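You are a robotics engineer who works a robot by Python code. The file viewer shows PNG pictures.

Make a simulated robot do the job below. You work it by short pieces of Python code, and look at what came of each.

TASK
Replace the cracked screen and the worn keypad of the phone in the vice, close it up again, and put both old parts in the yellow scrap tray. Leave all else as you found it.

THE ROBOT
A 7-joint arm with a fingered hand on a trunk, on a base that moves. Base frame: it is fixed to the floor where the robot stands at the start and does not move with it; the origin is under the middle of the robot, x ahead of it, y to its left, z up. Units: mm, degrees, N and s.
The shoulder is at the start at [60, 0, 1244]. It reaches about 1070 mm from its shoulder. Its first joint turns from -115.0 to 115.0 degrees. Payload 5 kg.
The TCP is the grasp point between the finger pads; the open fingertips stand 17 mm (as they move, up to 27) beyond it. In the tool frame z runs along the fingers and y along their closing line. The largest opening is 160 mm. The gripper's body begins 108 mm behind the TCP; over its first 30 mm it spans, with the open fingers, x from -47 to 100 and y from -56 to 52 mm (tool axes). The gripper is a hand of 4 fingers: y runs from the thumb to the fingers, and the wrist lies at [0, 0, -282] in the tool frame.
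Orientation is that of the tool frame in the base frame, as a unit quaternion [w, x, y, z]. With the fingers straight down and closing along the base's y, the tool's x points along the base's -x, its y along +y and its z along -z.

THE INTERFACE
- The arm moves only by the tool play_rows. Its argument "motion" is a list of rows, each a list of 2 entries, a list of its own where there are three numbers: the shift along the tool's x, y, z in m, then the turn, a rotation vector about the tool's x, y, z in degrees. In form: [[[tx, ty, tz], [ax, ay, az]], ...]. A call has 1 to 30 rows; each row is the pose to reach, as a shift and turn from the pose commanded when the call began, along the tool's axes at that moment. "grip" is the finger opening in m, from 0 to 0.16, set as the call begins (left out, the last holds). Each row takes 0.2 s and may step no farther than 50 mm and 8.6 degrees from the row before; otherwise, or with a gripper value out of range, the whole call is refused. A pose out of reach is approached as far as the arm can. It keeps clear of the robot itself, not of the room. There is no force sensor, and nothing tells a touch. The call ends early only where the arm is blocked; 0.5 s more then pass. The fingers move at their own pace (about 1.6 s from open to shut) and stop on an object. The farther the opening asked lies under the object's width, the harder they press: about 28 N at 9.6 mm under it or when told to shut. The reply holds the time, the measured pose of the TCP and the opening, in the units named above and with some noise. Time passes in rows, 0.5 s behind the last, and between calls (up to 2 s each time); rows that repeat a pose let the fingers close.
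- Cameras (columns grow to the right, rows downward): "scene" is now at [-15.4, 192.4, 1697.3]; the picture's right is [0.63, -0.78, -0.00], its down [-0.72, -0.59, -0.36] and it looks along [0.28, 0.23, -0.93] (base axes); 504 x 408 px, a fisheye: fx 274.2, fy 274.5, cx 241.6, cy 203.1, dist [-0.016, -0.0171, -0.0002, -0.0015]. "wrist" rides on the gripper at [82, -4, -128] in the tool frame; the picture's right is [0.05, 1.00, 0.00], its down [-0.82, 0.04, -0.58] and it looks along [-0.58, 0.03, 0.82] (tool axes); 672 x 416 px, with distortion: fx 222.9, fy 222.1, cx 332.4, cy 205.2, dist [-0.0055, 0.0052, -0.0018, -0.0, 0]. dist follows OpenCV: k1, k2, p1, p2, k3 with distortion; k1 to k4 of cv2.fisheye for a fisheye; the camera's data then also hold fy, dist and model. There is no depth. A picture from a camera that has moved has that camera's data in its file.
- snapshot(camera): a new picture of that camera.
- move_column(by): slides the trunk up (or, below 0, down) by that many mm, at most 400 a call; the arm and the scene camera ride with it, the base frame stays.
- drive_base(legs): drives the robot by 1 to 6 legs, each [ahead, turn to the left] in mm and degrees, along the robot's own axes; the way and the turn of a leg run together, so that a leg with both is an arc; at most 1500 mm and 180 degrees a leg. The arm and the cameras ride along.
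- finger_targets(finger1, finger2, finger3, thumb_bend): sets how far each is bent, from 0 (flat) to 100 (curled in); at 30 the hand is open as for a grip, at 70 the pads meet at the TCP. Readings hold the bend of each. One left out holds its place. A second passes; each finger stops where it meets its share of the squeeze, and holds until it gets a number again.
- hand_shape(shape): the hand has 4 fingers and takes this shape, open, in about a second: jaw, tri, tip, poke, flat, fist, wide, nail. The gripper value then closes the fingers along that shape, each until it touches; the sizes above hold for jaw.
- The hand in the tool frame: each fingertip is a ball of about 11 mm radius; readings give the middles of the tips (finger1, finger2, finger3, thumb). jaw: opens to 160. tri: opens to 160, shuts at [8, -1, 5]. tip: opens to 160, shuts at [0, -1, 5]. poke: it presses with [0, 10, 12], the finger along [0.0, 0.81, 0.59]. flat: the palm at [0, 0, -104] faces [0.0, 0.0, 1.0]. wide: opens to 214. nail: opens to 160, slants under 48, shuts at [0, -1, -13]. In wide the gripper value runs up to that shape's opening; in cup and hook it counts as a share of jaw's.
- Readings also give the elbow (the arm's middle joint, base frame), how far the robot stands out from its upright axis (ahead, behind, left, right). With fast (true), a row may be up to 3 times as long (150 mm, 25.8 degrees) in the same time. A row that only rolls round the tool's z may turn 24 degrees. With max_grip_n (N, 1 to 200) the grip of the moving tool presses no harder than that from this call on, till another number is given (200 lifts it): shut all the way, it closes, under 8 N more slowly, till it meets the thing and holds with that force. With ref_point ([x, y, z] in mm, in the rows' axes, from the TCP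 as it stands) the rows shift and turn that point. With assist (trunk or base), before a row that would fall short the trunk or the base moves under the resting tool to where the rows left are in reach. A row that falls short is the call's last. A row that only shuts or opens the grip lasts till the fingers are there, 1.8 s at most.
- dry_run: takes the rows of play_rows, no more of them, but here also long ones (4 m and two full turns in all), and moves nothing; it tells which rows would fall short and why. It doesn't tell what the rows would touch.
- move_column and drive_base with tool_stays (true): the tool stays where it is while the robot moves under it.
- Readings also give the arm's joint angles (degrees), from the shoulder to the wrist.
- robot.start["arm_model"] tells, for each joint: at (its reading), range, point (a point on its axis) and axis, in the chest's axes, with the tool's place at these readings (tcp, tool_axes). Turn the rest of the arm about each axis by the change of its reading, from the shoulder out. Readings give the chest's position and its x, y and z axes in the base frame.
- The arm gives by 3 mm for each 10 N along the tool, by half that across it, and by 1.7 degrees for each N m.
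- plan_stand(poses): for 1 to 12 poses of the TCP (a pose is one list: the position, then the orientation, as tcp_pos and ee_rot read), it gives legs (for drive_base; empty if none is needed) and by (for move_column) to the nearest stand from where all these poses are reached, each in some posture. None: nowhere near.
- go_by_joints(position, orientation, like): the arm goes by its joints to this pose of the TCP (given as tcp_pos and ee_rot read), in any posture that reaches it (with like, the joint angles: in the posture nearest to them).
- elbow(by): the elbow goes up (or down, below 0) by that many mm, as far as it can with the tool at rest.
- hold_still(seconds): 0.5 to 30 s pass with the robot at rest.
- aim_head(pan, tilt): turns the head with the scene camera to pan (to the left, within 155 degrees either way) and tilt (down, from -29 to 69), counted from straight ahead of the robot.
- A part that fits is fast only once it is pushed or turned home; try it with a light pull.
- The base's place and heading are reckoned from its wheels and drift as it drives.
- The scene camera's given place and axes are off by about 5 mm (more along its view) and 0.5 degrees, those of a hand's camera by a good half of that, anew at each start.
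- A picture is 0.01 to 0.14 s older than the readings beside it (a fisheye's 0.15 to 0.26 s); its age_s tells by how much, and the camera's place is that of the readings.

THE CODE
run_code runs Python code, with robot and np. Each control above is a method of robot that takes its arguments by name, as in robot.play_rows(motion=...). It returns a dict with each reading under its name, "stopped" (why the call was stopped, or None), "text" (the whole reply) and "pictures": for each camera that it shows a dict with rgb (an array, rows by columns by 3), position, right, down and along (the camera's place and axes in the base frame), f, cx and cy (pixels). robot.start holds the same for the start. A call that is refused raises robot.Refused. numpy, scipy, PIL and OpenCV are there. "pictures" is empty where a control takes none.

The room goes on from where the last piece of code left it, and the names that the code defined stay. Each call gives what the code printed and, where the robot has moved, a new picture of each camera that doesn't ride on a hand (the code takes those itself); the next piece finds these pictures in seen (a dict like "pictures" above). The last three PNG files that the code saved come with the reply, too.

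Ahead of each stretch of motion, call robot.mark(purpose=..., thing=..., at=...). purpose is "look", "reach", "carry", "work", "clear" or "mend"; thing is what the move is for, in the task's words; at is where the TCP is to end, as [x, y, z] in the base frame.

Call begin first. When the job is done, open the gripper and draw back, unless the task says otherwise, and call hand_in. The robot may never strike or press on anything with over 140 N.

Request:
begin()

```text
The code runs in /workdir/runs/start0.
t: 0.0
tcp_pos: [452.6, -262.2, 960.1]
ee_rot: [0.0, 0.0, 1.0, 0.0]
finger_gap: 160.0
shape: jaw
bend: [30.0, 30.0, 30.0, 30.0]
fingertips: [[29.9, 90.7, 7.0], [0.0, 89.2, 7.2], [-29.9, 89.6, 7.2], [0.4, -92.1, 4.4]]
joint angles: [41.9, 31.1, 9.5, 117.6, -18.8, 37.1, -125.3]
elbow: [236.0, -150.3, 1555.7]
trunk travel left (down, up): [-853.0, 137.0]
robot x, y, heading: [3.3, -1.6, 0.1]
stands out: [517.0, 302.0, 345.0, 370.0]
chest position: [1.2, 0.5, 1244.4]
chest axes: [[1.0, 0.0, 0.0], [0.0, 1.0, 0.0], [0.0, 0.0, 1.0]]
head pan, tilt: [38.9, 68.8]
at 0 s; pictures: scene
```

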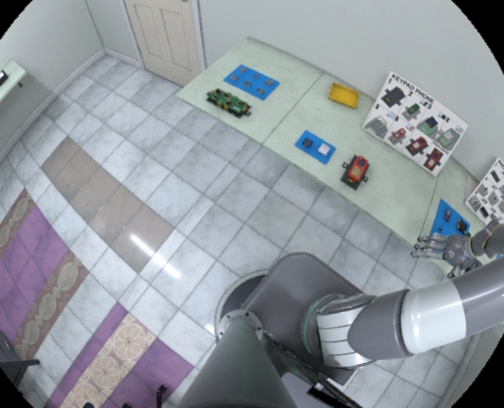

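```python
from PIL import Image
import cv2, json
print({k:(v if k!='pictures' else list(v.keys())) for k,v in robot.start.items()})
p=robot.start['pictures']['scene']
print({k:v for k,v in p.items() if k!='rgb'})
Image.fromarray(p['rgb']).resize((1512,1224),Image.BICUBIC).save('s0.png')
r=robot.snapshot(camera='wrist')
print(r['text'])
w=r['pictures']['wrist']
print({k:v for k,v in w.items() if k!='rgb'})
Image.fromarray(w['rgb']).resize((1344,832),Image.BICUBIC).save('w0.png')
```

```text
{'stopped': None, 'text': 't: 0.0\ntcp_pos: [452.6, -262.2, 960.1]\nee_rot: [0.0, 0.0, 1.0, 0.0]\nfinger_gap: 160.0\nshape: jaw\nbend: [30.0, 30.0, 30.0, 30.0]\nfingertips: [[29.9, 90.7, 7.0], [0.0, 89.2, 7.2], [-29.9, 89.6, 7.2], [0.4, -92.1, 4.4]]\njoint angles: [41.9, 31.1, 9.5, 117.6, -18.8, 37.1, -125.3]\nelbow: [236.0, -150.3, 1555.7]\ntrunk travel left (down, up): [-853.0, 137.0]\nrobot x, y, heading: [3.3, -1.6, 0.1]\nstands out: [517.0, 302.0, 345.0, 370.0]\nchest position: [1.2, 0.5, 1244.4]\nchest axes: [[1.0, 0.0, 0.0], [0.0, 1.0, 0.0], [0.0, 0.0, 1.0]]\nhead pan, tilt: [38.9, 68.8]', 't': 0.0, 'tcp_pos': [452.6, -262.2, 960.1], 'ee_rot': [0.0, 0.0, 1.0, 0.0], 'finger_gap': 160.0, 'shape': 'jaw', 'bend': [30.0, 30.0, 30.0, 30.0], 'fingertips': [[29.9, 90.7, 7.0], [0.0, 89.2, 7.2], [-29.9, 89.6, 7.2], [0.4, -92.1, 4.4]], 'joint angles': [41.9, 31.1, 9.5, 117.6, -18.8, 37.1, -125.3], 'elbow': [236.0, -150.3, 1555.7], 'trunk travel left (down, up)': [-853.0, 137.0], 'robot x, y, heading': [3.3, -1.6, 0.1], 'stands out': [517.0, 302.0, 345.0, 370.0], 'chest position': [1.2, 0.5, 1244.4], 'chest axes': [[1.0, 0.0, 0.0], [0.0, 1.0, 0.0], [0.0, 0.0, 1.0]], 'head pan, tilt': [38.9, 68.8], 'pictures': ['scene', 'wrist'], 'arm_model': {'at': [41.9, 31.11, 9.51, 117.62, -18.81, 37.07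, -125.35], 'range': [[-112.0, 112.0], [-18.0, 155.0], [-147.0, 147.0], [2.0, 147.0], [-164.0, 164.0], [-164.0, 164.0], [-172.0, 172.0]], 'point': [[59.9, 0.0, -99.9], [59.9, 0.1, 0.1], [104.6, -40.0, 99.4], [237.9, -150.9, 311.2], [324.9, -200.0, 225.1], [452.2, -261.7, -1.7], [452.2, -261.7, -71.7]], 'axis': [[0.0, 0.0, -1.0], [0.6678, 0.7443, 0.0], [0.3846, -0.345, 0.8562], [0.5533, 0.8286, 0.0854], [0.4764, -0.2306, -0.8484], [0.501, 0.7063, -0.5002], [0.0, 0.0, -1.0]], 'slides': [False, False, False, False, False, False, False], 'tcp': [452.2, -261.7, -283.4], 'tool_axes': [[-1.0, 0.0001, 0.0], [0.0001, 1.0, 0.0], [0.0, 0.0, -1.0]]}}
{'position': array([ -15.4,  192.4, 1697.3]), 'right': array([ 6.284e-01, -7.779e-01, -1.000e-04]), 'down': array([-0.725 , -0.5857, -0.3624]), 'along': array([ 0.2818,  0.2278, -0.932 ]), 'f': 274.2, 'cx': 241.6, 'cy': 203.1, 'fy': 274.5, 'dist': array([-0.016 , -0.0171, -0.0002, -0.0015]), 'model': 'fisheye', 'age_s': 0.222}
taken
{'position': array([ 369.7, -265.6, 1089.2]), 'right': array([-5.220e-02,  9.987e-01, -6.000e-04]), 'down': array([0.8153, 0.043 , 0.5774]), 'along': array([ 0.5767,  0.0297, -0.8164]), 'f': 222.9, 'cx': 332.4, 'cy': 205.2, 'fy': 222.1, 'dist': array([-0.0055,  0.0052, -0.0018, -0.    ,  0.    ]), 'model': 'radial', 'age_s': 0.021}
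at 0 s; pictures: s0.png, w0.png
```

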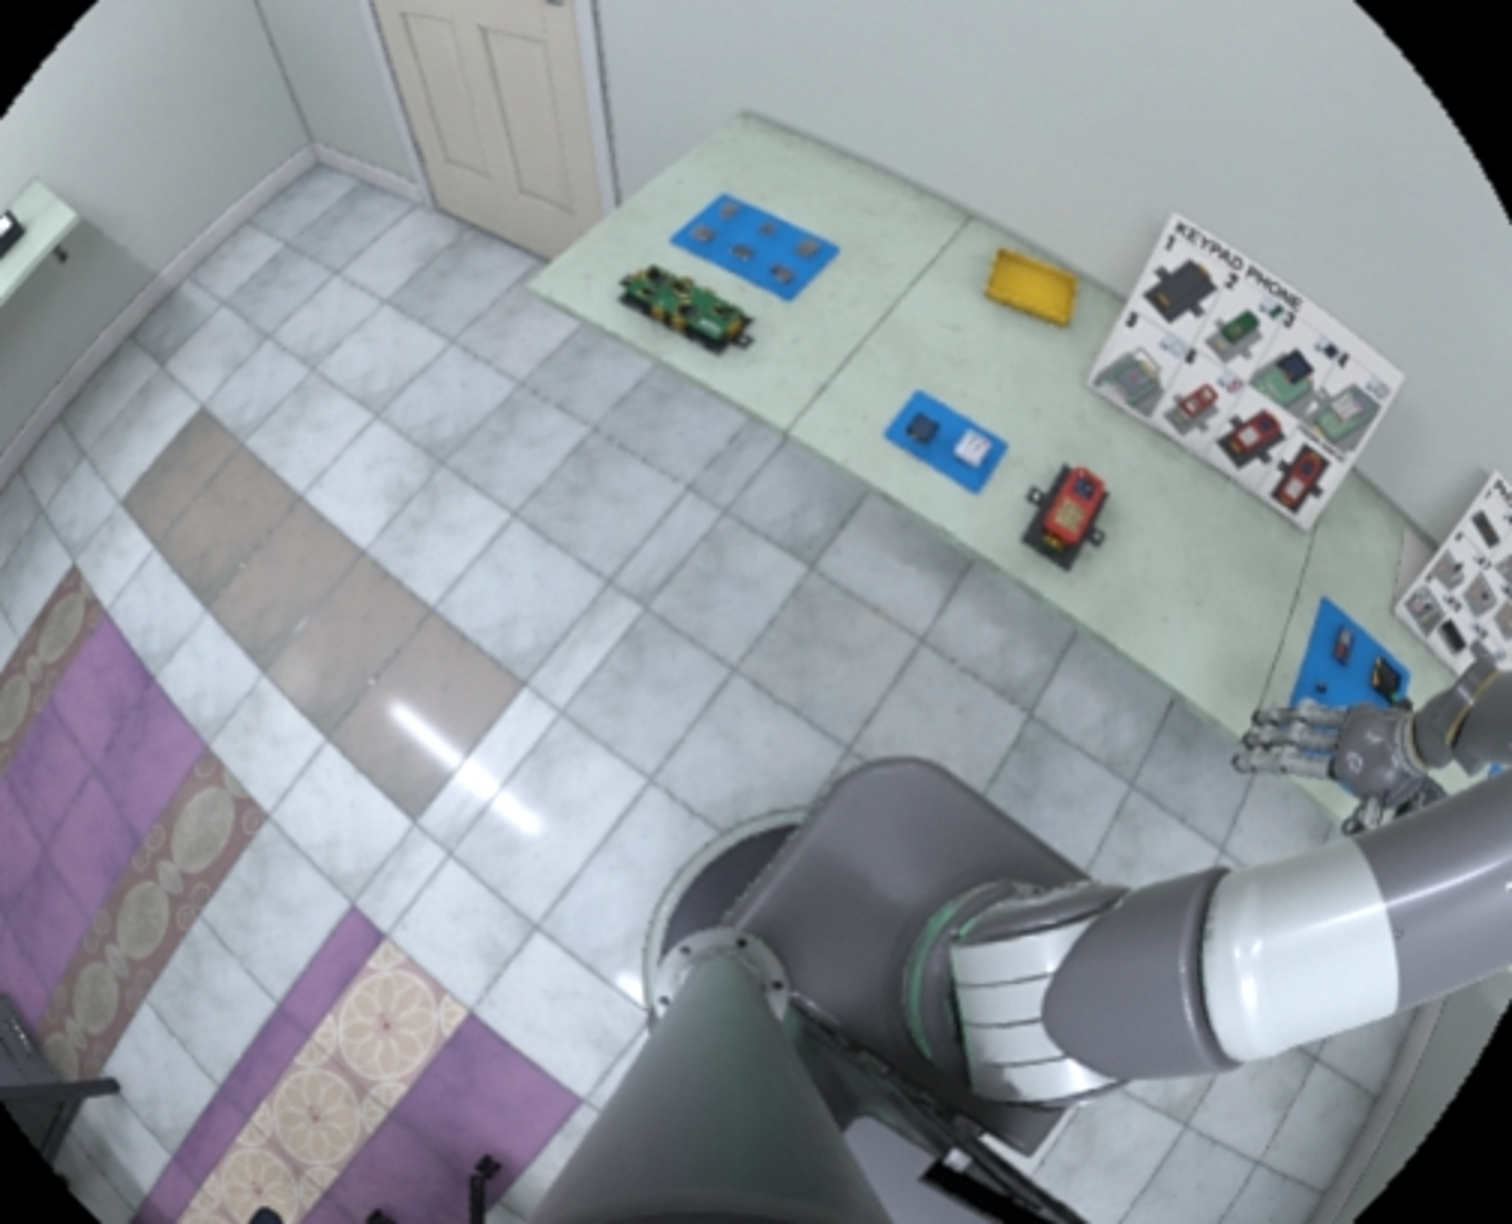

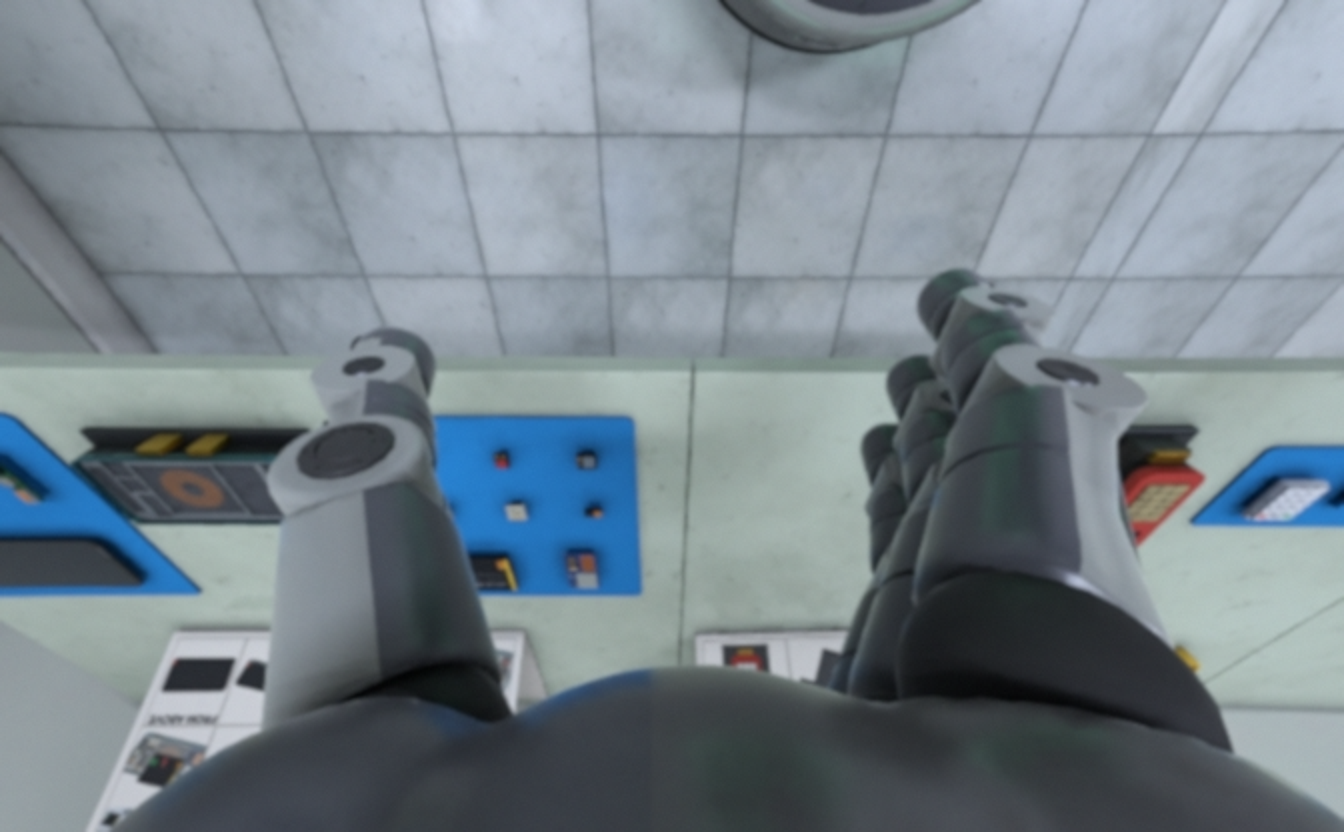

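```python
from scipy.spatial.transform import Rotation as Rot
from scipy.optimize import least_squares
np.set_printoptions(precision=2,suppress=True,linewidth=160)
def Kof(c): return np.array([[c['f'],0,c['cx']],[0,c['fy'],c['cy']],[0,0,1.]])
def Rc(c):
    M=np.stack([c['right'],c['down'],c['along']],1); u,s,vt=np.linalg.svd(M); return u@vt
def ray(c,uv):
    uv=np.array(uv,float).reshape(-1,1,2)
    if c['model']=='fisheye': n=cv2.fisheye.undistortPoints(uv,Kof(c),np.array(c['dist'],float))
    else: n=cv2.undistortPoints(uv,Kof(c),np.array(c['dist'],float))
    n=n.reshape(-1,2); d=np.c_[n,np.ones(len(n))]@Rc(c).T
    return d/np.linalg.norm(d,axis=1,keepdims=True)
def proj(c,P):
    P=np.array(P,float).reshape(-1,3); q=(P-c['position'])@Rc(c)
    if c['model']=='fisheye':
        r=np.hypot(q[:,0],q[:,1]); th=np.arctan2(r,q[:,2]); k=c['dist']
        td=th*(1+k[0]*th**2+k[1]*th**4+k[2]*th**6+k[3]*th**8); s=td/np.maximum(r,1e-9)
        return np.c_[c['f']*q[:,0]*s+c['cx'],c['fy']*q[:,1]*s+c['cy']]
    z=np.maximum(q[:,2],1e-3);x=q[:,0]/z;y=q[:,1]/z;r2=x*x+y*y;k1,k2,p1,p2,k3=c['dist']
    f=1+k1*r2+k2*r2**2+k3*r2**3
    return np.c_[c['f']*(x*f+2*p1*x*y+p2*(r2+2*x*x))+c['cx'],c['fy']*(y*f+p1*(r2+2*y*y)+2*p2*x*y)+c['cy']]
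def onz(c,uv,z):
    d=ray(c,uv); t=(z-c['position'][2])/d[:,2]; return c['position']+d*t[:,None]
def tri(obs):
    A=np.zeros((3,3));b=np.zeros(3)
    for c,uv in obs:
        d=ray(c,uv)[0];M=np.eye(3)-np.outer(d,d);A+=M;b+=M@c['position']
    P=np.linalg.solve(A,b)
    return P,[np.round(proj(c,P)[0]-uv,1) for c,uv in obs]
def up(u,v,s): return ((u+.5)/s-.5,(v+.5)/s-.5)
S0=p;W0=w
for name,a,b in [('mat near right',(977,492),(1277,447)),('mat far right',(1008,447),(1193,523)),('seam edge',(1257,735),(693,370)),('mat2',(1326,597),(641,594))]:
    print(name,tri([(S0,up(*a,3)),(W0,up(*b,2))]))
def crop(c,x0,y0,x1,y1,s,fn):
    im=Image.fromarray(c['rgb'][y0:y1,x0:x1]).resize(((x1-x0)*s,(y1-y0)*s),Image.BICUBIC); im.save(fn); return im
crop(S0,350,60,480,190,9,'a.png');crop(S0,285,110,385,200,10,'b.png')
```

```text
mat near right (array([587.83, 261.95, 798.65]), [array([-0.1,  0.2]), array([-0.1,  0.6])])
mat far right (array([682.24, 263.92, 797.77]), [array([ 0.2, -0.2]), array([ 0.1, -0.6])])
seam edge (array([ 543.9 , -235.43,  803.08]), [array([-1.2,  2. ]), array([0.3, 5.9])])
mat2 (array([ 836.04, -268.52,  794.11]), [array([ 0.2, -0.1]), array([ 0.3, -0.5])])
at 0 s; pictures: a.png, b.png
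```

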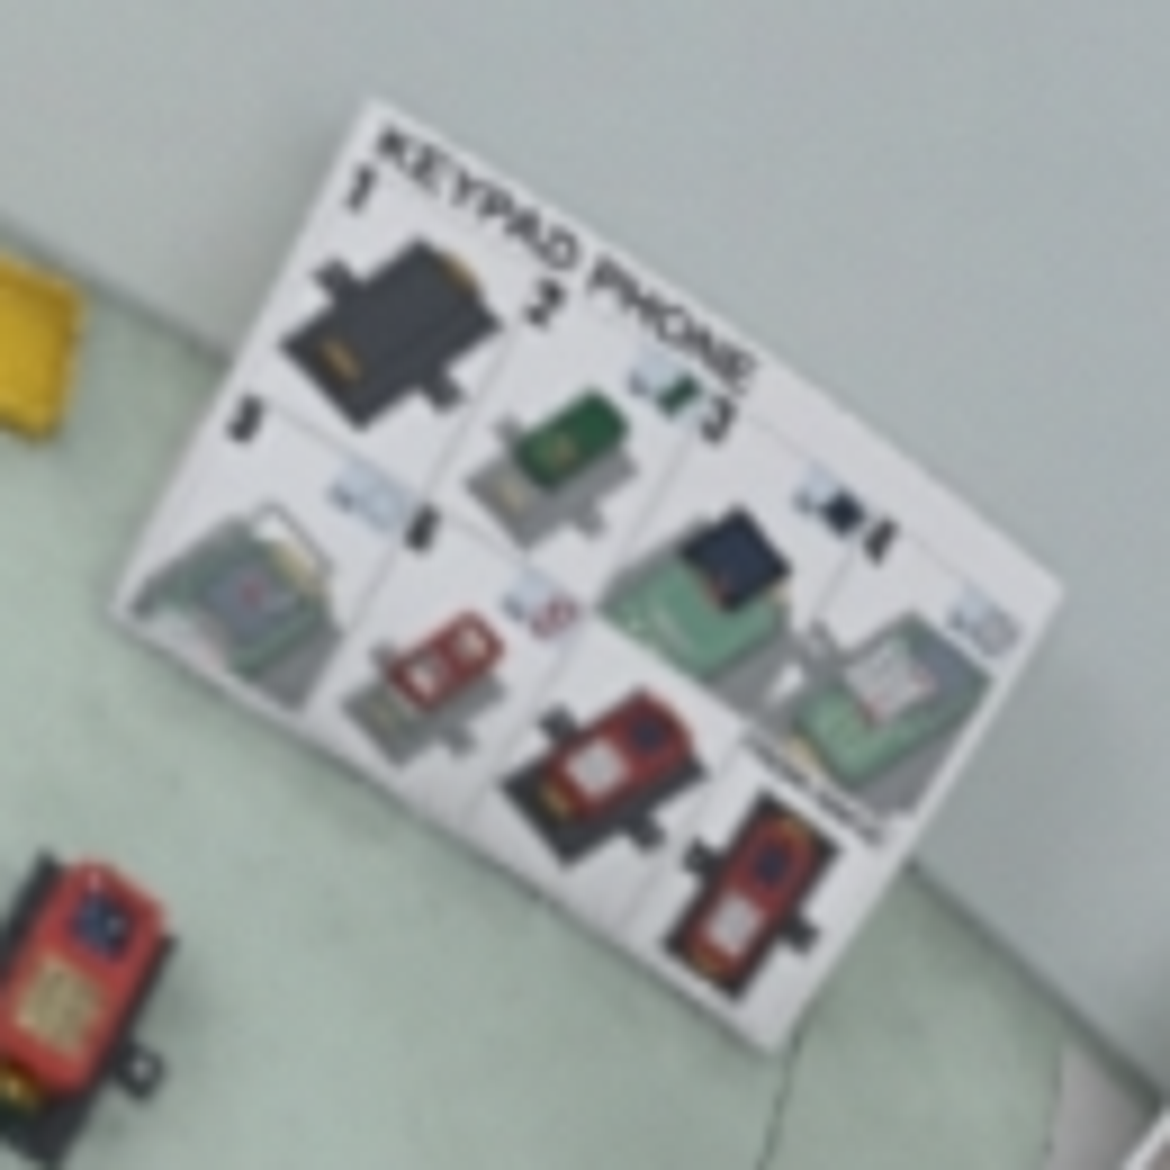

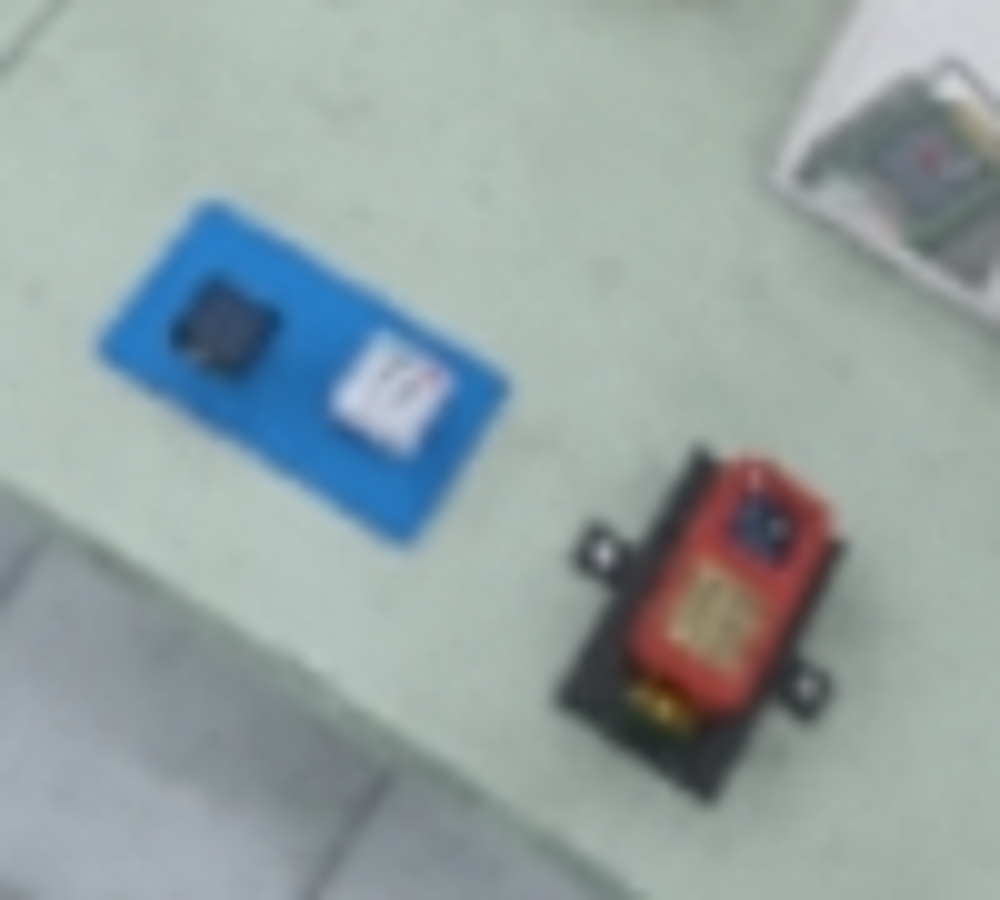

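```python
for n,uv,z in [('vice nl',(285+555/10,110+700/10),800),('vice nr',(285+712/10,110+800/10),800),('vice fl',(285+700/10,110+445/10),805),('vice fr',(285+845/10,110+545/10),805),
 ('phone c',(285+73.5,110+58.5),835),('newscreen',(285+22.5,110+32.5),805),('newkey',(285+39.2,110+39.2),805),('tray',(1032/3,288/3),805),
 ('poster bl',(350+105/9,60+610/9),797),('poster br',(350+770/9,60+1055/9),797),('seam l',(790/3,435/3),797),('seam l far',(970/3,218/3),797),('bench far r',(1400/3,520/3),797)]:
    print(n,onz(S0,np.array(uv)-.5,z))
print(tri([(S0,(350+770/9-.5,60+1055/9-.5)),(W0,up(697,634,2))]))
for y in (1000,1050,1100):
  print(onz(S0,(350+372/9-.5,60+95/9-.5),y),onz(S0,(350+1068/9-.5,60+590/9-.5),y))
# noise of pictures
ims=[robot.snapshot(camera='scene')['pictures']['scene'] for i in range(12)]
A=np.array([i['rgb'] for i in ims]).astype(float)
print(A.std(0).mean(),[i['position'] for i in ims[:4]])
m=A.mean(0)
def sharp(m,sig=1.0,amt=1.0):
    return np.clip(m+amt*(m-cv2.GaussianBlur(m,(0,0),sig)),0,255)
Image.fromarray(sharp(m,1,1.5).astype(np.uint8)[60:190,350:480]).resize((1170,1170),Image.LANCZOS).save('a.png')
```

```text
vice nl [[567.62 179.79 800.  ]]
vice nr [[573.53 107.27 800.  ]]
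vice fl [[709.61 187.72 805.  ]]
vice fr [[712.06 114.88 805.  ]]
phone c [[638.08 146.58 835.  ]]
newscreen [[621.34 371.73 805.  ]]
newkey [[640.3  302.12 805.  ]]
tray [[978.28 378.49 805.  ]]
poster bl [[869.01 226.85 797.  ]]
poster br [[ 911.82 -193.1   797.  ]]
seam l [[500.6 502.4 797. ]]
seam l far [[1063.61  538.32  797.  ]]
bench far r [[1103.1  -372.54  797.  ]]
(array([ 916.64, -196.01,  794.99]), [array([ 0.4, -0.1]), array([ 0.5, -0.8])])
[[1109.33  244.61 1000.  ]] [[1156.55 -210.21 1000.  ]]
[[1028.68  240.86 1050.  ]] [[1072.51 -181.34 1050.  ]]
[[ 948.03  237.12 1100.  ]] [[ 988.48 -152.47 1100.  ]]
0.7426727609310493 [array([ -15.4,  192.4, 1697.3]), array([ -15.4,  192.4, 1697.3]), array([ -15.4,  192.4, 1697.3]), array([ -15.4,  192.4, 1697.3])]
at 0 s; pictures: a.png
```

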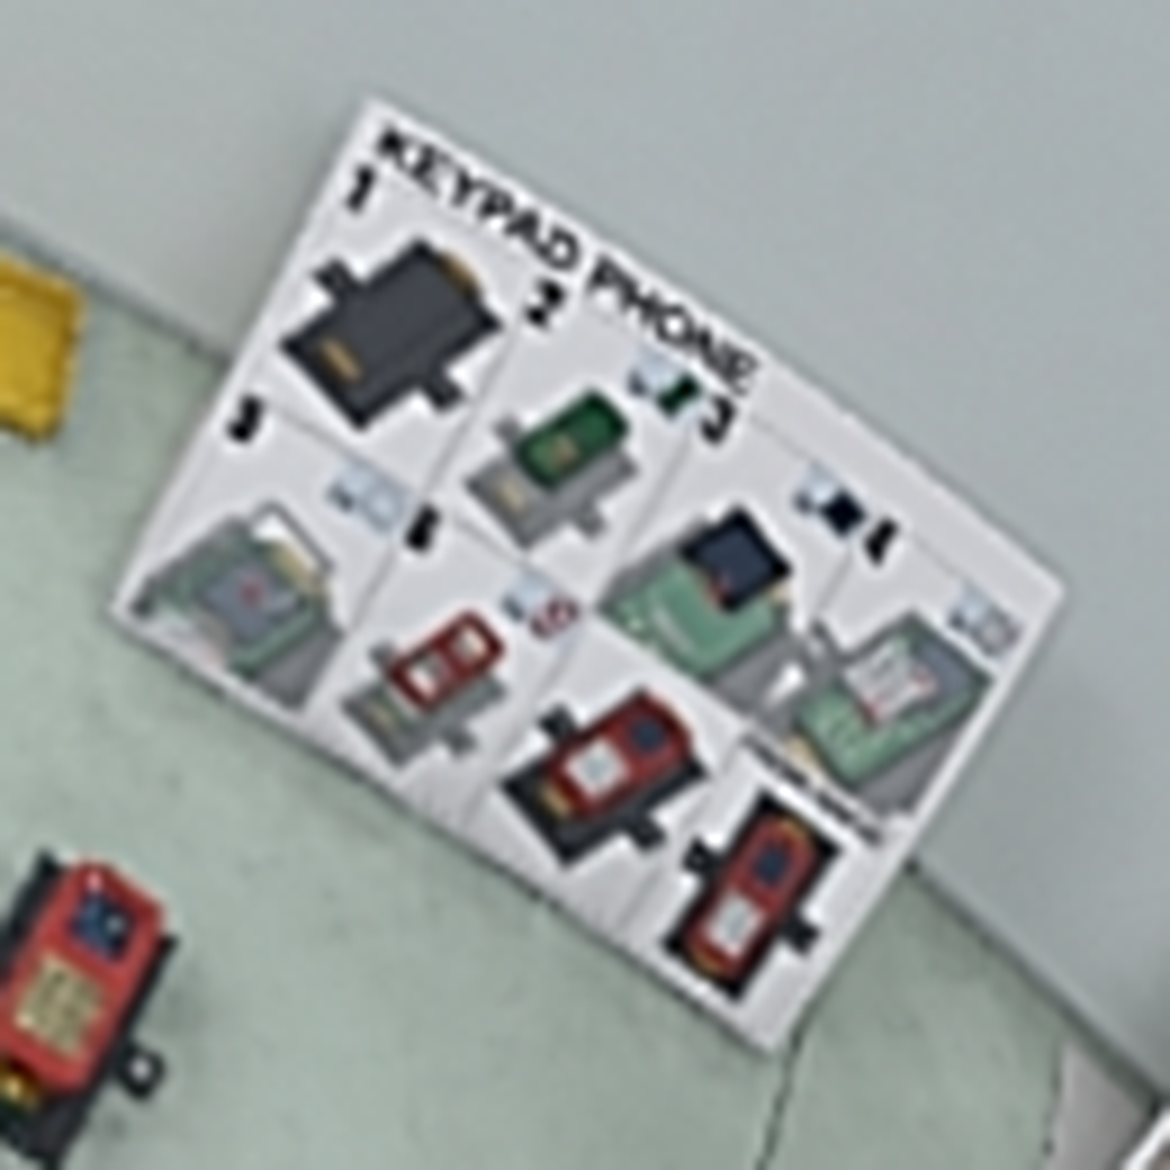

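```python
def Rdown(yaw=0,pitch=0,roll=0):
    # tool down, yaw about base z; pitch>0 swings the fingers forward (camera looks further ahead)
    R0=np.diag([-1.,1,-1])
    return Rot.from_euler('z',yaw,degrees=True).as_matrix()@Rot.from_euler('y',-pitch,degrees=True).as_matrix()@Rot.from_euler('x',roll,degrees=True).as_matrix()@R0
def q_of(R):
    x,y,z,w=Rot.from_matrix(R).as_quat(); return [float(w),float(x),float(y),float(z)]
def R_of(q): return Rot.from_quat([q[1],q[2],q[3],q[0]]).as_matrix()
def pose(P,R): return [float(v) for v in P]+q_of(R)
for pit in (0,10,20):
    ps=[pose((638,147,830),Rdown(3)),pose((621,372,810),Rdown(3)),pose((640,0,810),Rdown(3)),pose((965,378,830),Rdown(3,pit)),pose((965,378,900),Rdown(3,pit))]
    print(pit,robot.plan_stand(poses=ps))
am=robot.start['arm_model'];pt=np.array(am['point'])
print(np.linalg.norm(pt[3]-pt[1]),np.linalg.norm(pt[5]-pt[3]))
for uv in [(1003,252),(1078,277),(1070,322),(987,290)]:
    print(onz(S0,up(*uv,3),815))
```

```text
0 {'stopped': None, 'text': 'legs: [[0.0, 36.9], [375.0, 0.0], [0.0, -36.9]]\nby: 0.0', 'legs': [[0.0, 36.9], [375.0, 0.0], [0.0, -36.9]], 'by': 0.0, 'pictures': {}}
10 {'stopped': None, 'text': 'legs: [[0.0, 26.6], [335.4, 0.0], [0.0, -26.6]]\nby: 0.0', 'legs': [[0.0, 26.6], [335.4, 0.0], [0.0, -26.6]], 'by': 0.0, 'pictures': {}}
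20 {'stopped': None, 'text': 'legs: [[0.0, 14.0], [309.2, 0.0], [0.0, -14.0]]\nby: 0.0', 'legs': [[0.0, 14.0], [309.2, 0.0], [0.0, -14.0]], 'by': 0.0, 'pictures': {}}
388.9321406106726 395.1044671982335
[[1006.65  449.08  815.  ]]
[[1054.36  328.44  815.  ]]
[[946.87 295.99 815.  ]]
[[906.28 427.1  815.  ]]
at 0 s; pictures: scene
```

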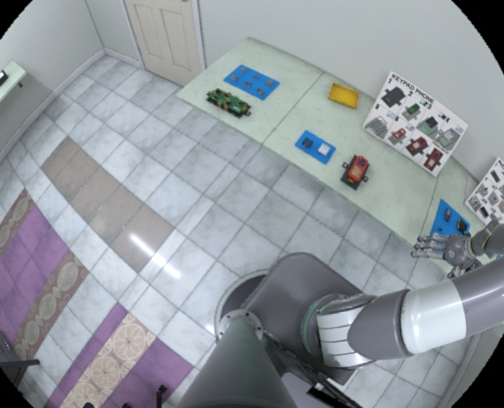

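```python
robot.mark(purpose='reach',thing='phone in the vice',at=[752,87,960])
r=robot.drive_base(legs=[[60,28],[195,0]])
print(r['text'])
r=robot.aim_head(pan=-28,tilt=55)
print(r['text'])
def snap(cam='wrist',n=6):
    ims=[robot.snapshot(camera=cam)['pictures'][cam] for i in range(n)]
    c=dict(ims[-1]); c['rgb']=np.mean([i['rgb'] for i in ims],0).round().astype(np.uint8); return c
def show(c,fn='w.png',s=2):
    h,w=c['rgb'].shape[:2]; Image.fromarray(c['rgb']).resize((w*s,h*s),Image.BICUBIC).save(fn)
W1=snap();S1=snap('scene');show(W1);show(S1,'s.png',3)
```

```text
t: 3.4
tcp_pos: [747.9, 74.4, 960.1]
ee_rot: [0.0, -0.233, 0.972, 0.001]
finger_gap: 160.0
shape: jaw
bend: [30.0, 30.0, 30.0, 30.0]
fingertips: [[29.5, 90.5, 6.0], [-0.6, 90.3, 6.3], [-29.9, 90.3, 6.5], [0.4, -92.1, 4.4]]
joint angles: [41.9, 31.1, 9.5, 117.6, -18.8, 37.1, -125.3]
elbow: [504.8, 77.3, 1554.6]
trunk travel left (down, up): [-853.0, 137.0]
robot x, y, heading: [227.7, 104.4, 26.9]
stands out: [517.0, 302.0, 345.0, 370.0]
chest position: [226.6, 101.4, 1242.3]
chest axes: [[0.8908, 0.4545, 0.0003], [-0.4545, 0.8908, 0.0], [-0.0002, -0.0002, 1.0]]
head pan, tilt: [38.9, 68.8]
t: 5.2
tcp_pos: [748.1, 74.5, 959.9]
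ee_rot: [0.0, -0.233, 0.972, 0.001]
finger_gap: 160.0
shape: jaw
bend: [30.0, 30.0, 30.0, 30.0]
fingertips: [[29.5, 90.5, 6.0], [-0.6, 90.3, 6.3], [-29.9, 90.3, 6.5], [0.4, -92.1, 4.4]]
joint angles: [41.9, 31.1, 9.5, 117.7, -18.8, 37.1, -125.3]
elbow: [504.8, 77.3, 1554.6]
trunk travel left (down, up): [-853.0, 137.0]
robot x, y, heading: [227.6, 104.3, 26.9]
stands out: [517.0, 302.0, 345.0, 370.0]
chest position: [226.9, 101.5, 1242.3]
chest axes: [[0.8907, 0.4545, -0.0001], [-0.4545, 0.8907, 0.0001], [0.0001, 0.0, 1.0]]
head pan, tilt: [-28.0, 55.0]
at 5 s; pictures: scene, w.png, s.png
```

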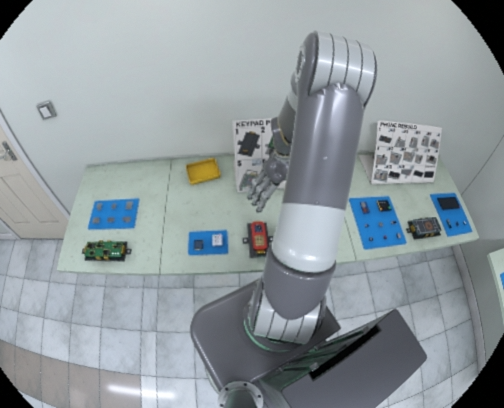

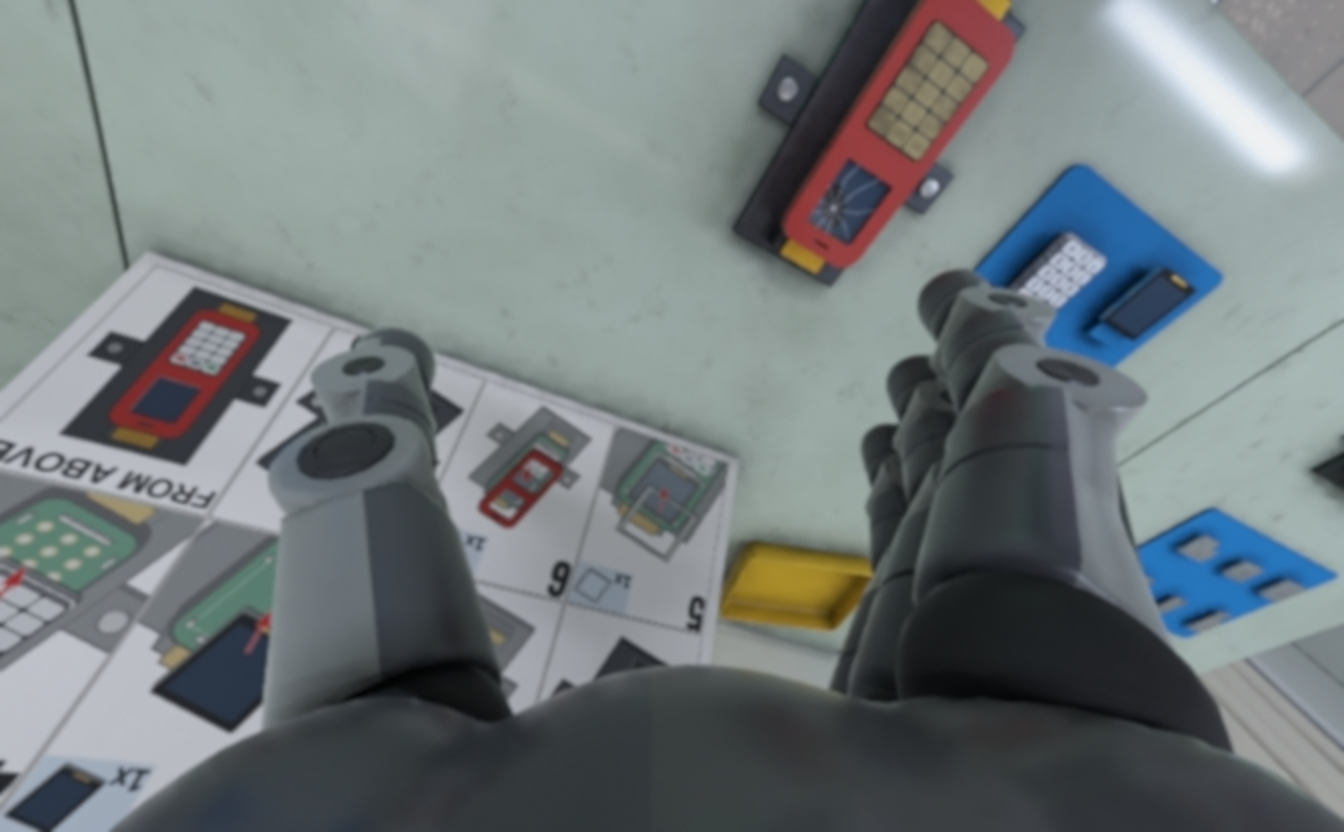

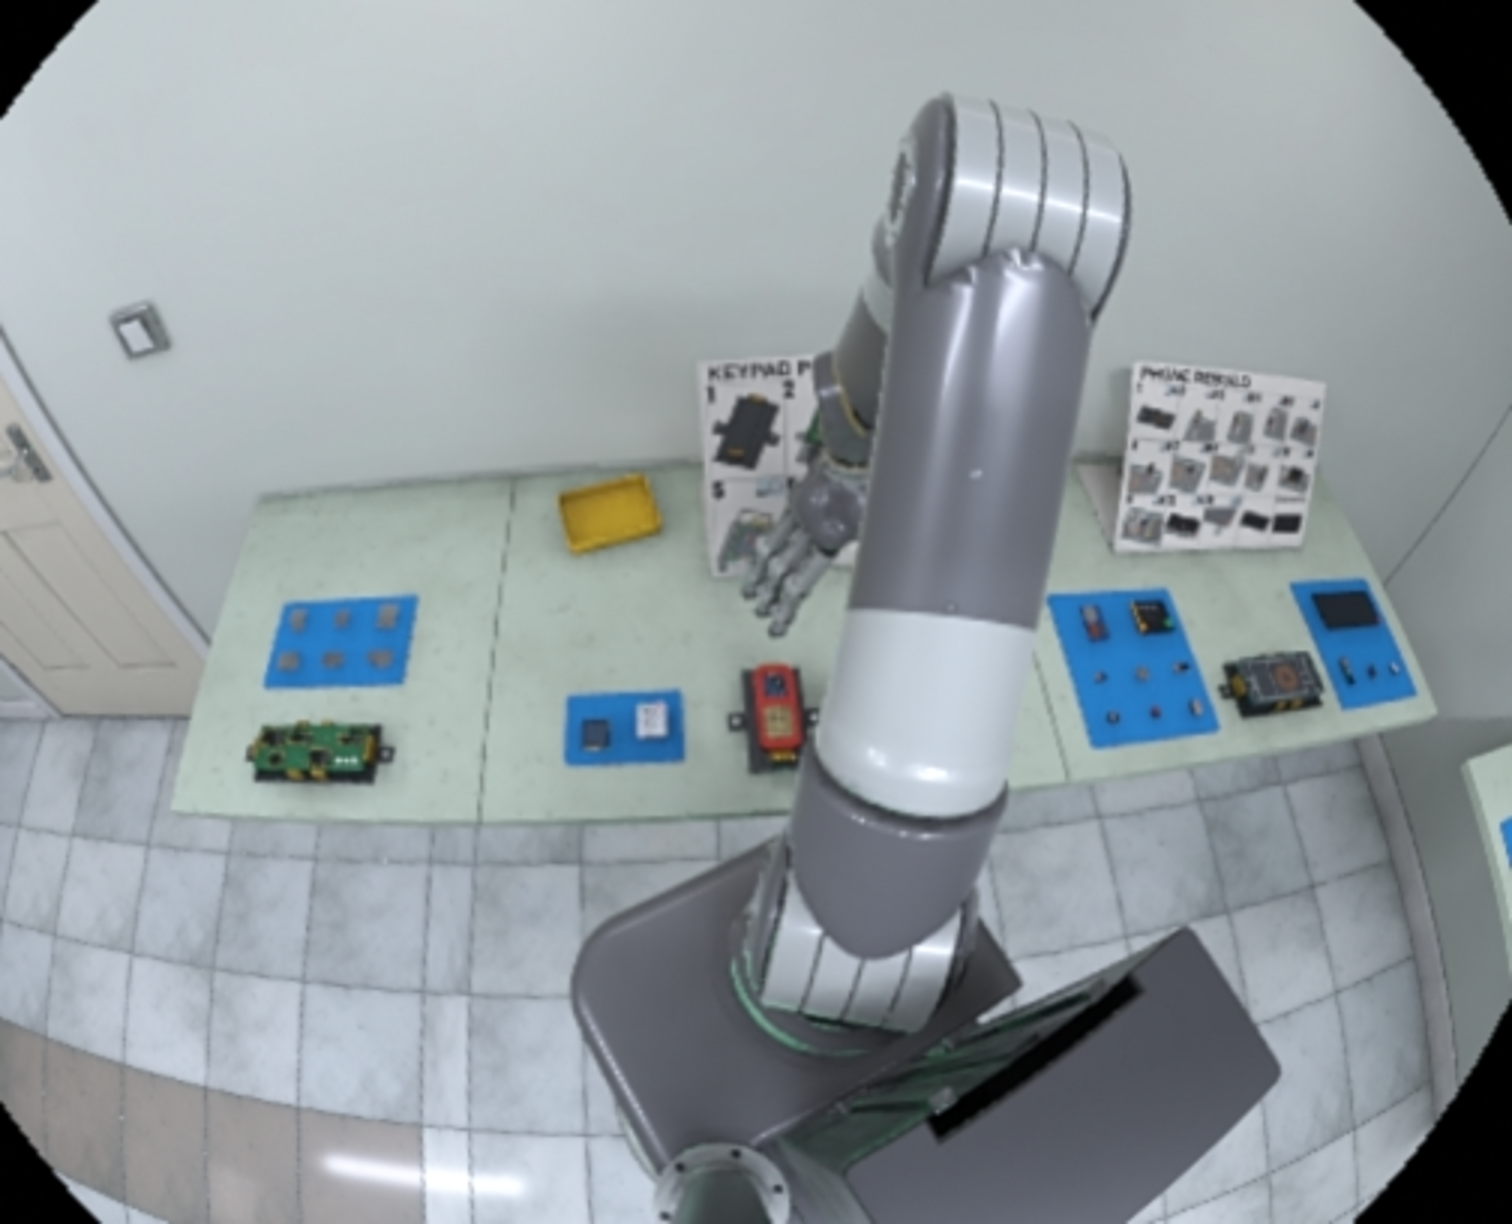

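```python
def cropr(c,x0,y0,x1,y1,s,fn,rot=True,sh=0.8):
    m=sharp(c['rgb'].astype(float),1.0,sh).astype(np.uint8)
    im=Image.fromarray(m[y0:y1,x0:x1]).resize(((x1-x0)*s,(y1-y0)*s),Image.BICUBIC)
    if rot: im=im.rotate(180)
    im.save(fn); return im
W1=snap(n=12)
cropr(W1,220,185,380,325,8,'a.png');cropr(W1,0,130,170,416,5,'b.png');cropr(W1,350,0,630,190,5,'c.png')
```

```text
at 5 s; pictures: a.png, b.png, c.png
```

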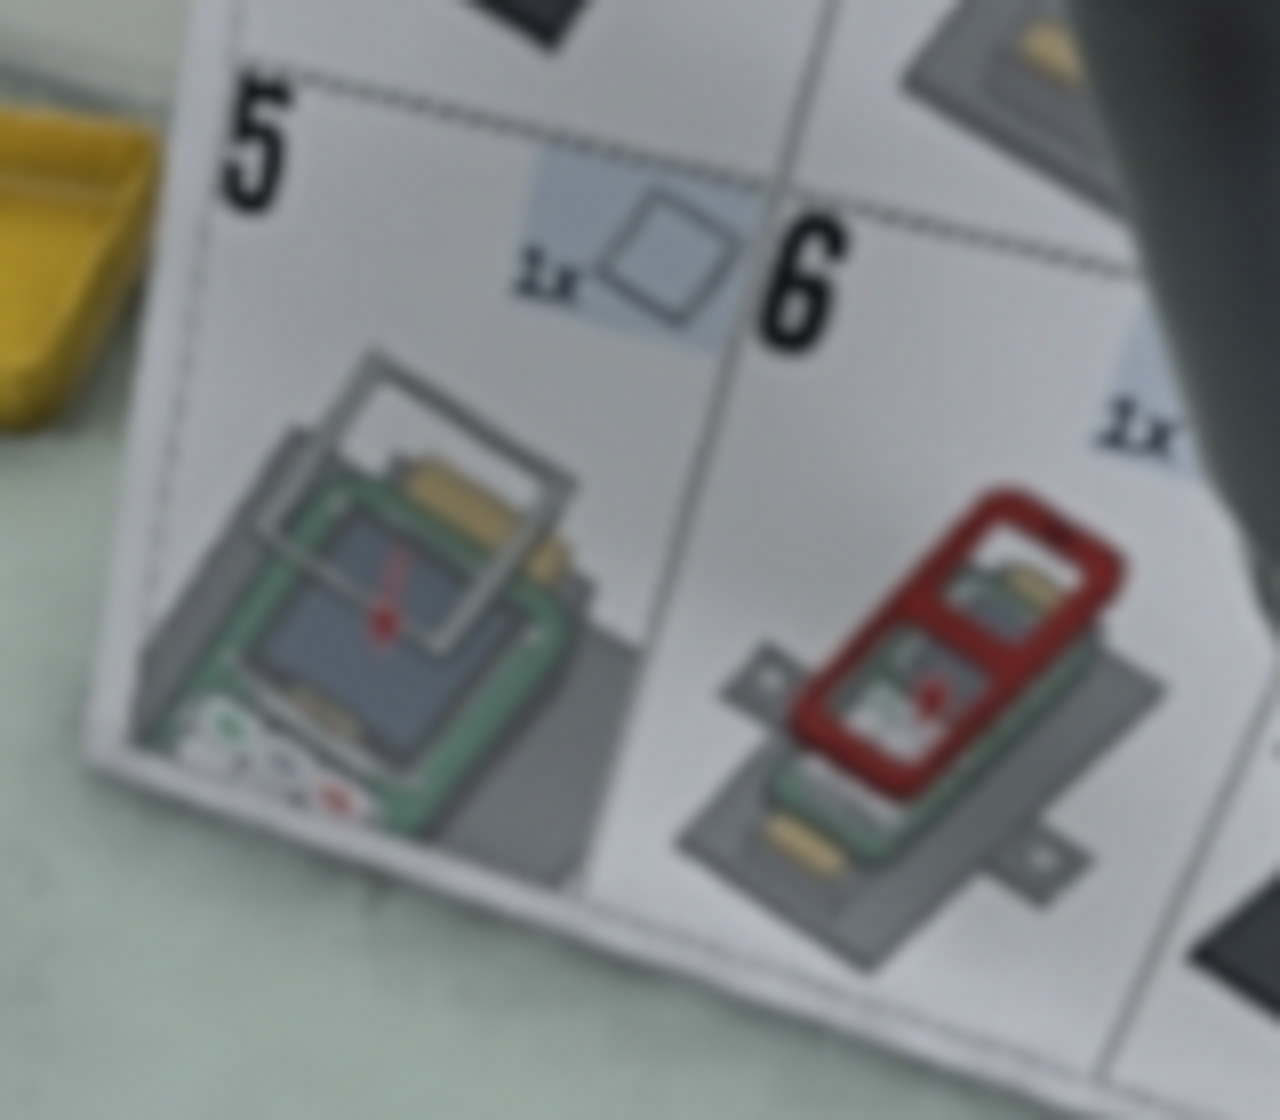

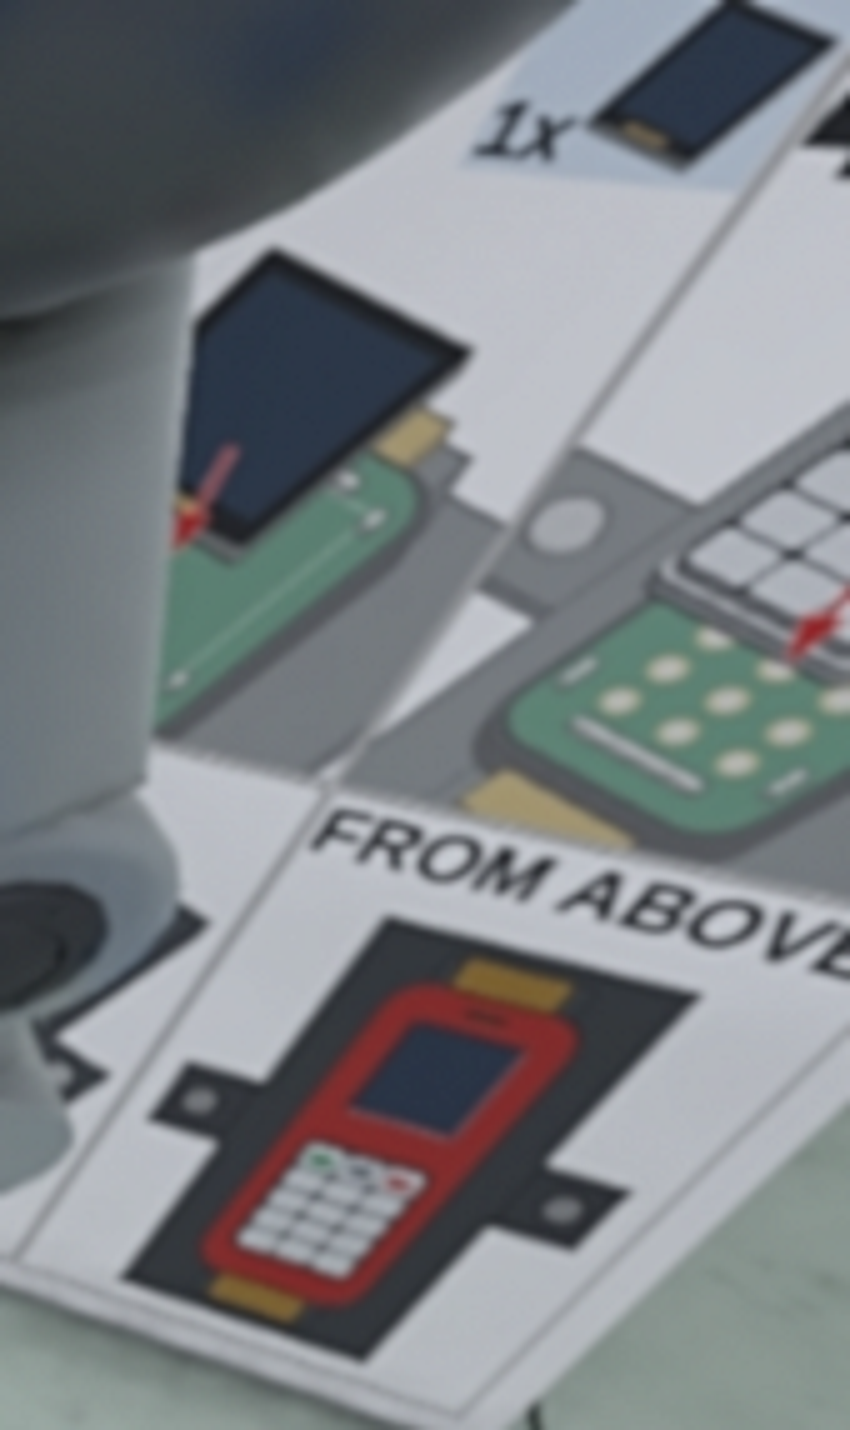

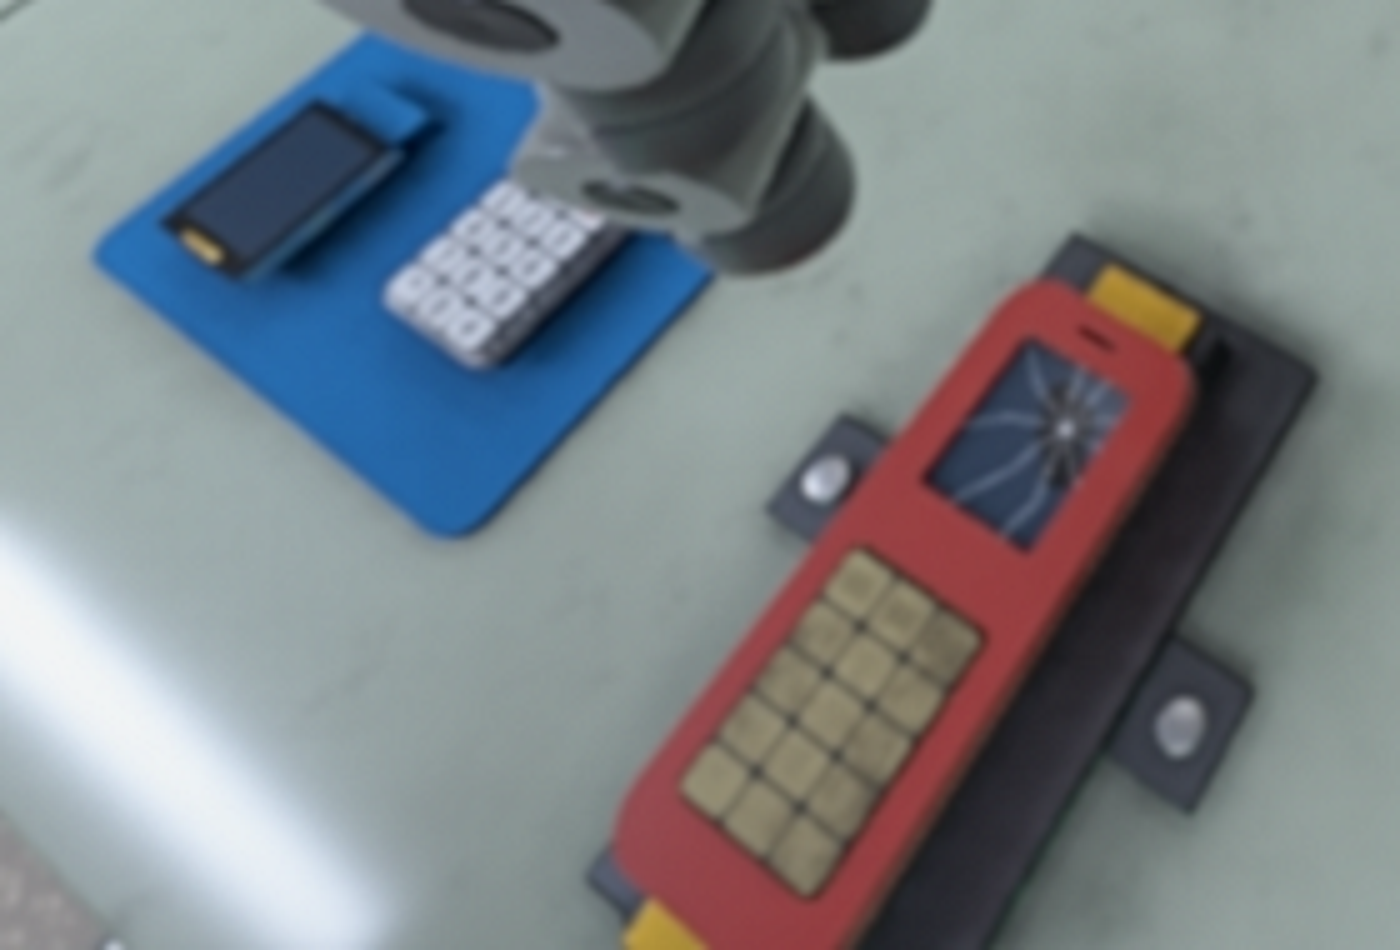

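```python
def cr(u,v,x0,y0,x1,y1,s,rot=True):
    if rot: u=(x1-x0)*s-1-u; v=(y1-y0)*s-1-v
    return np.array([x0+(u+.5)/s-.5,y0+(v+.5)/s-.5])
B=(350,0,630,190,5)
pts={'boltL':(826,478),'boltR':(1181,725),'crack':(1067,428),'kFL':(858,545),'kFR':(986,637),'kNR':(810,900),'kNL':(680,788),'vFL':(1075,232),'vFR':(1320,375),'matNR':(452,543),'matNL':(92,257),'tab':(202,246)}
for n,uv in pts.items():
    print(n,onz(W1,cr(*uv,*B),800)[0],onz(W1,cr(*uv,*B),820)[0],onz(W1,cr(*uv,*B),840)[0])
cropr(S1,180,205,290,265,12,'a.png',rot=False)
print(tri([(W1,cr(826,478,*B)),(S1,up(735,720,3))]))
print(tri([(W1,cr(1067,428,*B)),(S1,up(778,681,3))]))
print(tri([(W1,cr(452,543,*B)),(S1,up(684,759,3))]))
```

```text
boltL [637.27 188.55 800.  ] [639.96 177.74 820.  ] [642.65 166.94 840.  ]
boltR [641.96  86.84 800.  ] [644.33  83.1  820.  ] [646.69  79.36 840.  ]
crack [673.6  147.19 800.  ] [673.76 139.26 820.  ] [673.93 131.33 840.  ]
kFL [631.37 171.3  800.  ] [634.47 161.69 820.  ] [637.57 152.08 840.  ]
kFR [632.96 133.43 800.  ] [635.95 126.46 820.  ] [638.94 119.48 840.  ]
kNR [584.46 131.88 800.  ] [590.82 125.01 820.  ] [597.18 118.14 840.  ]
kNL [583.09 168.68 800.  ] [589.54 159.26 820.  ] [596.   149.83 840.  ]
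vFL [711.03 178.47 800.  ] [708.59 168.36 820.  ] [706.16 158.26 840.  ]
vFR [713.82 101.71 800.  ] [711.19  96.93 820.  ] [708.56  92.16 840.  ]
matNR [586.09 251.34 800.  ] [592.33 236.17 820.  ] [598.58 221.   840.  ]
matNL [579.31 395.44 800.  ] [586.03 370.26 820.  ] [592.74 345.09 840.  ]
tab [594.6  374.16 800.  ] [600.26 350.46 820.  ] [605.91 326.76 840.  ]
(array([641.53, 189.34, 807.67]), [array([0.7, 5.1]), array([1.1, 1. ])])
(array([677.34, 136.  , 840.38]), [array([1.3, 5.5]), array([1.2, 1. ])])
(array([590.54, 252.4 , 805.17]), [array([0.2, 5. ]), array([1., 1.])])
at 5 s; pictures: a.png
```

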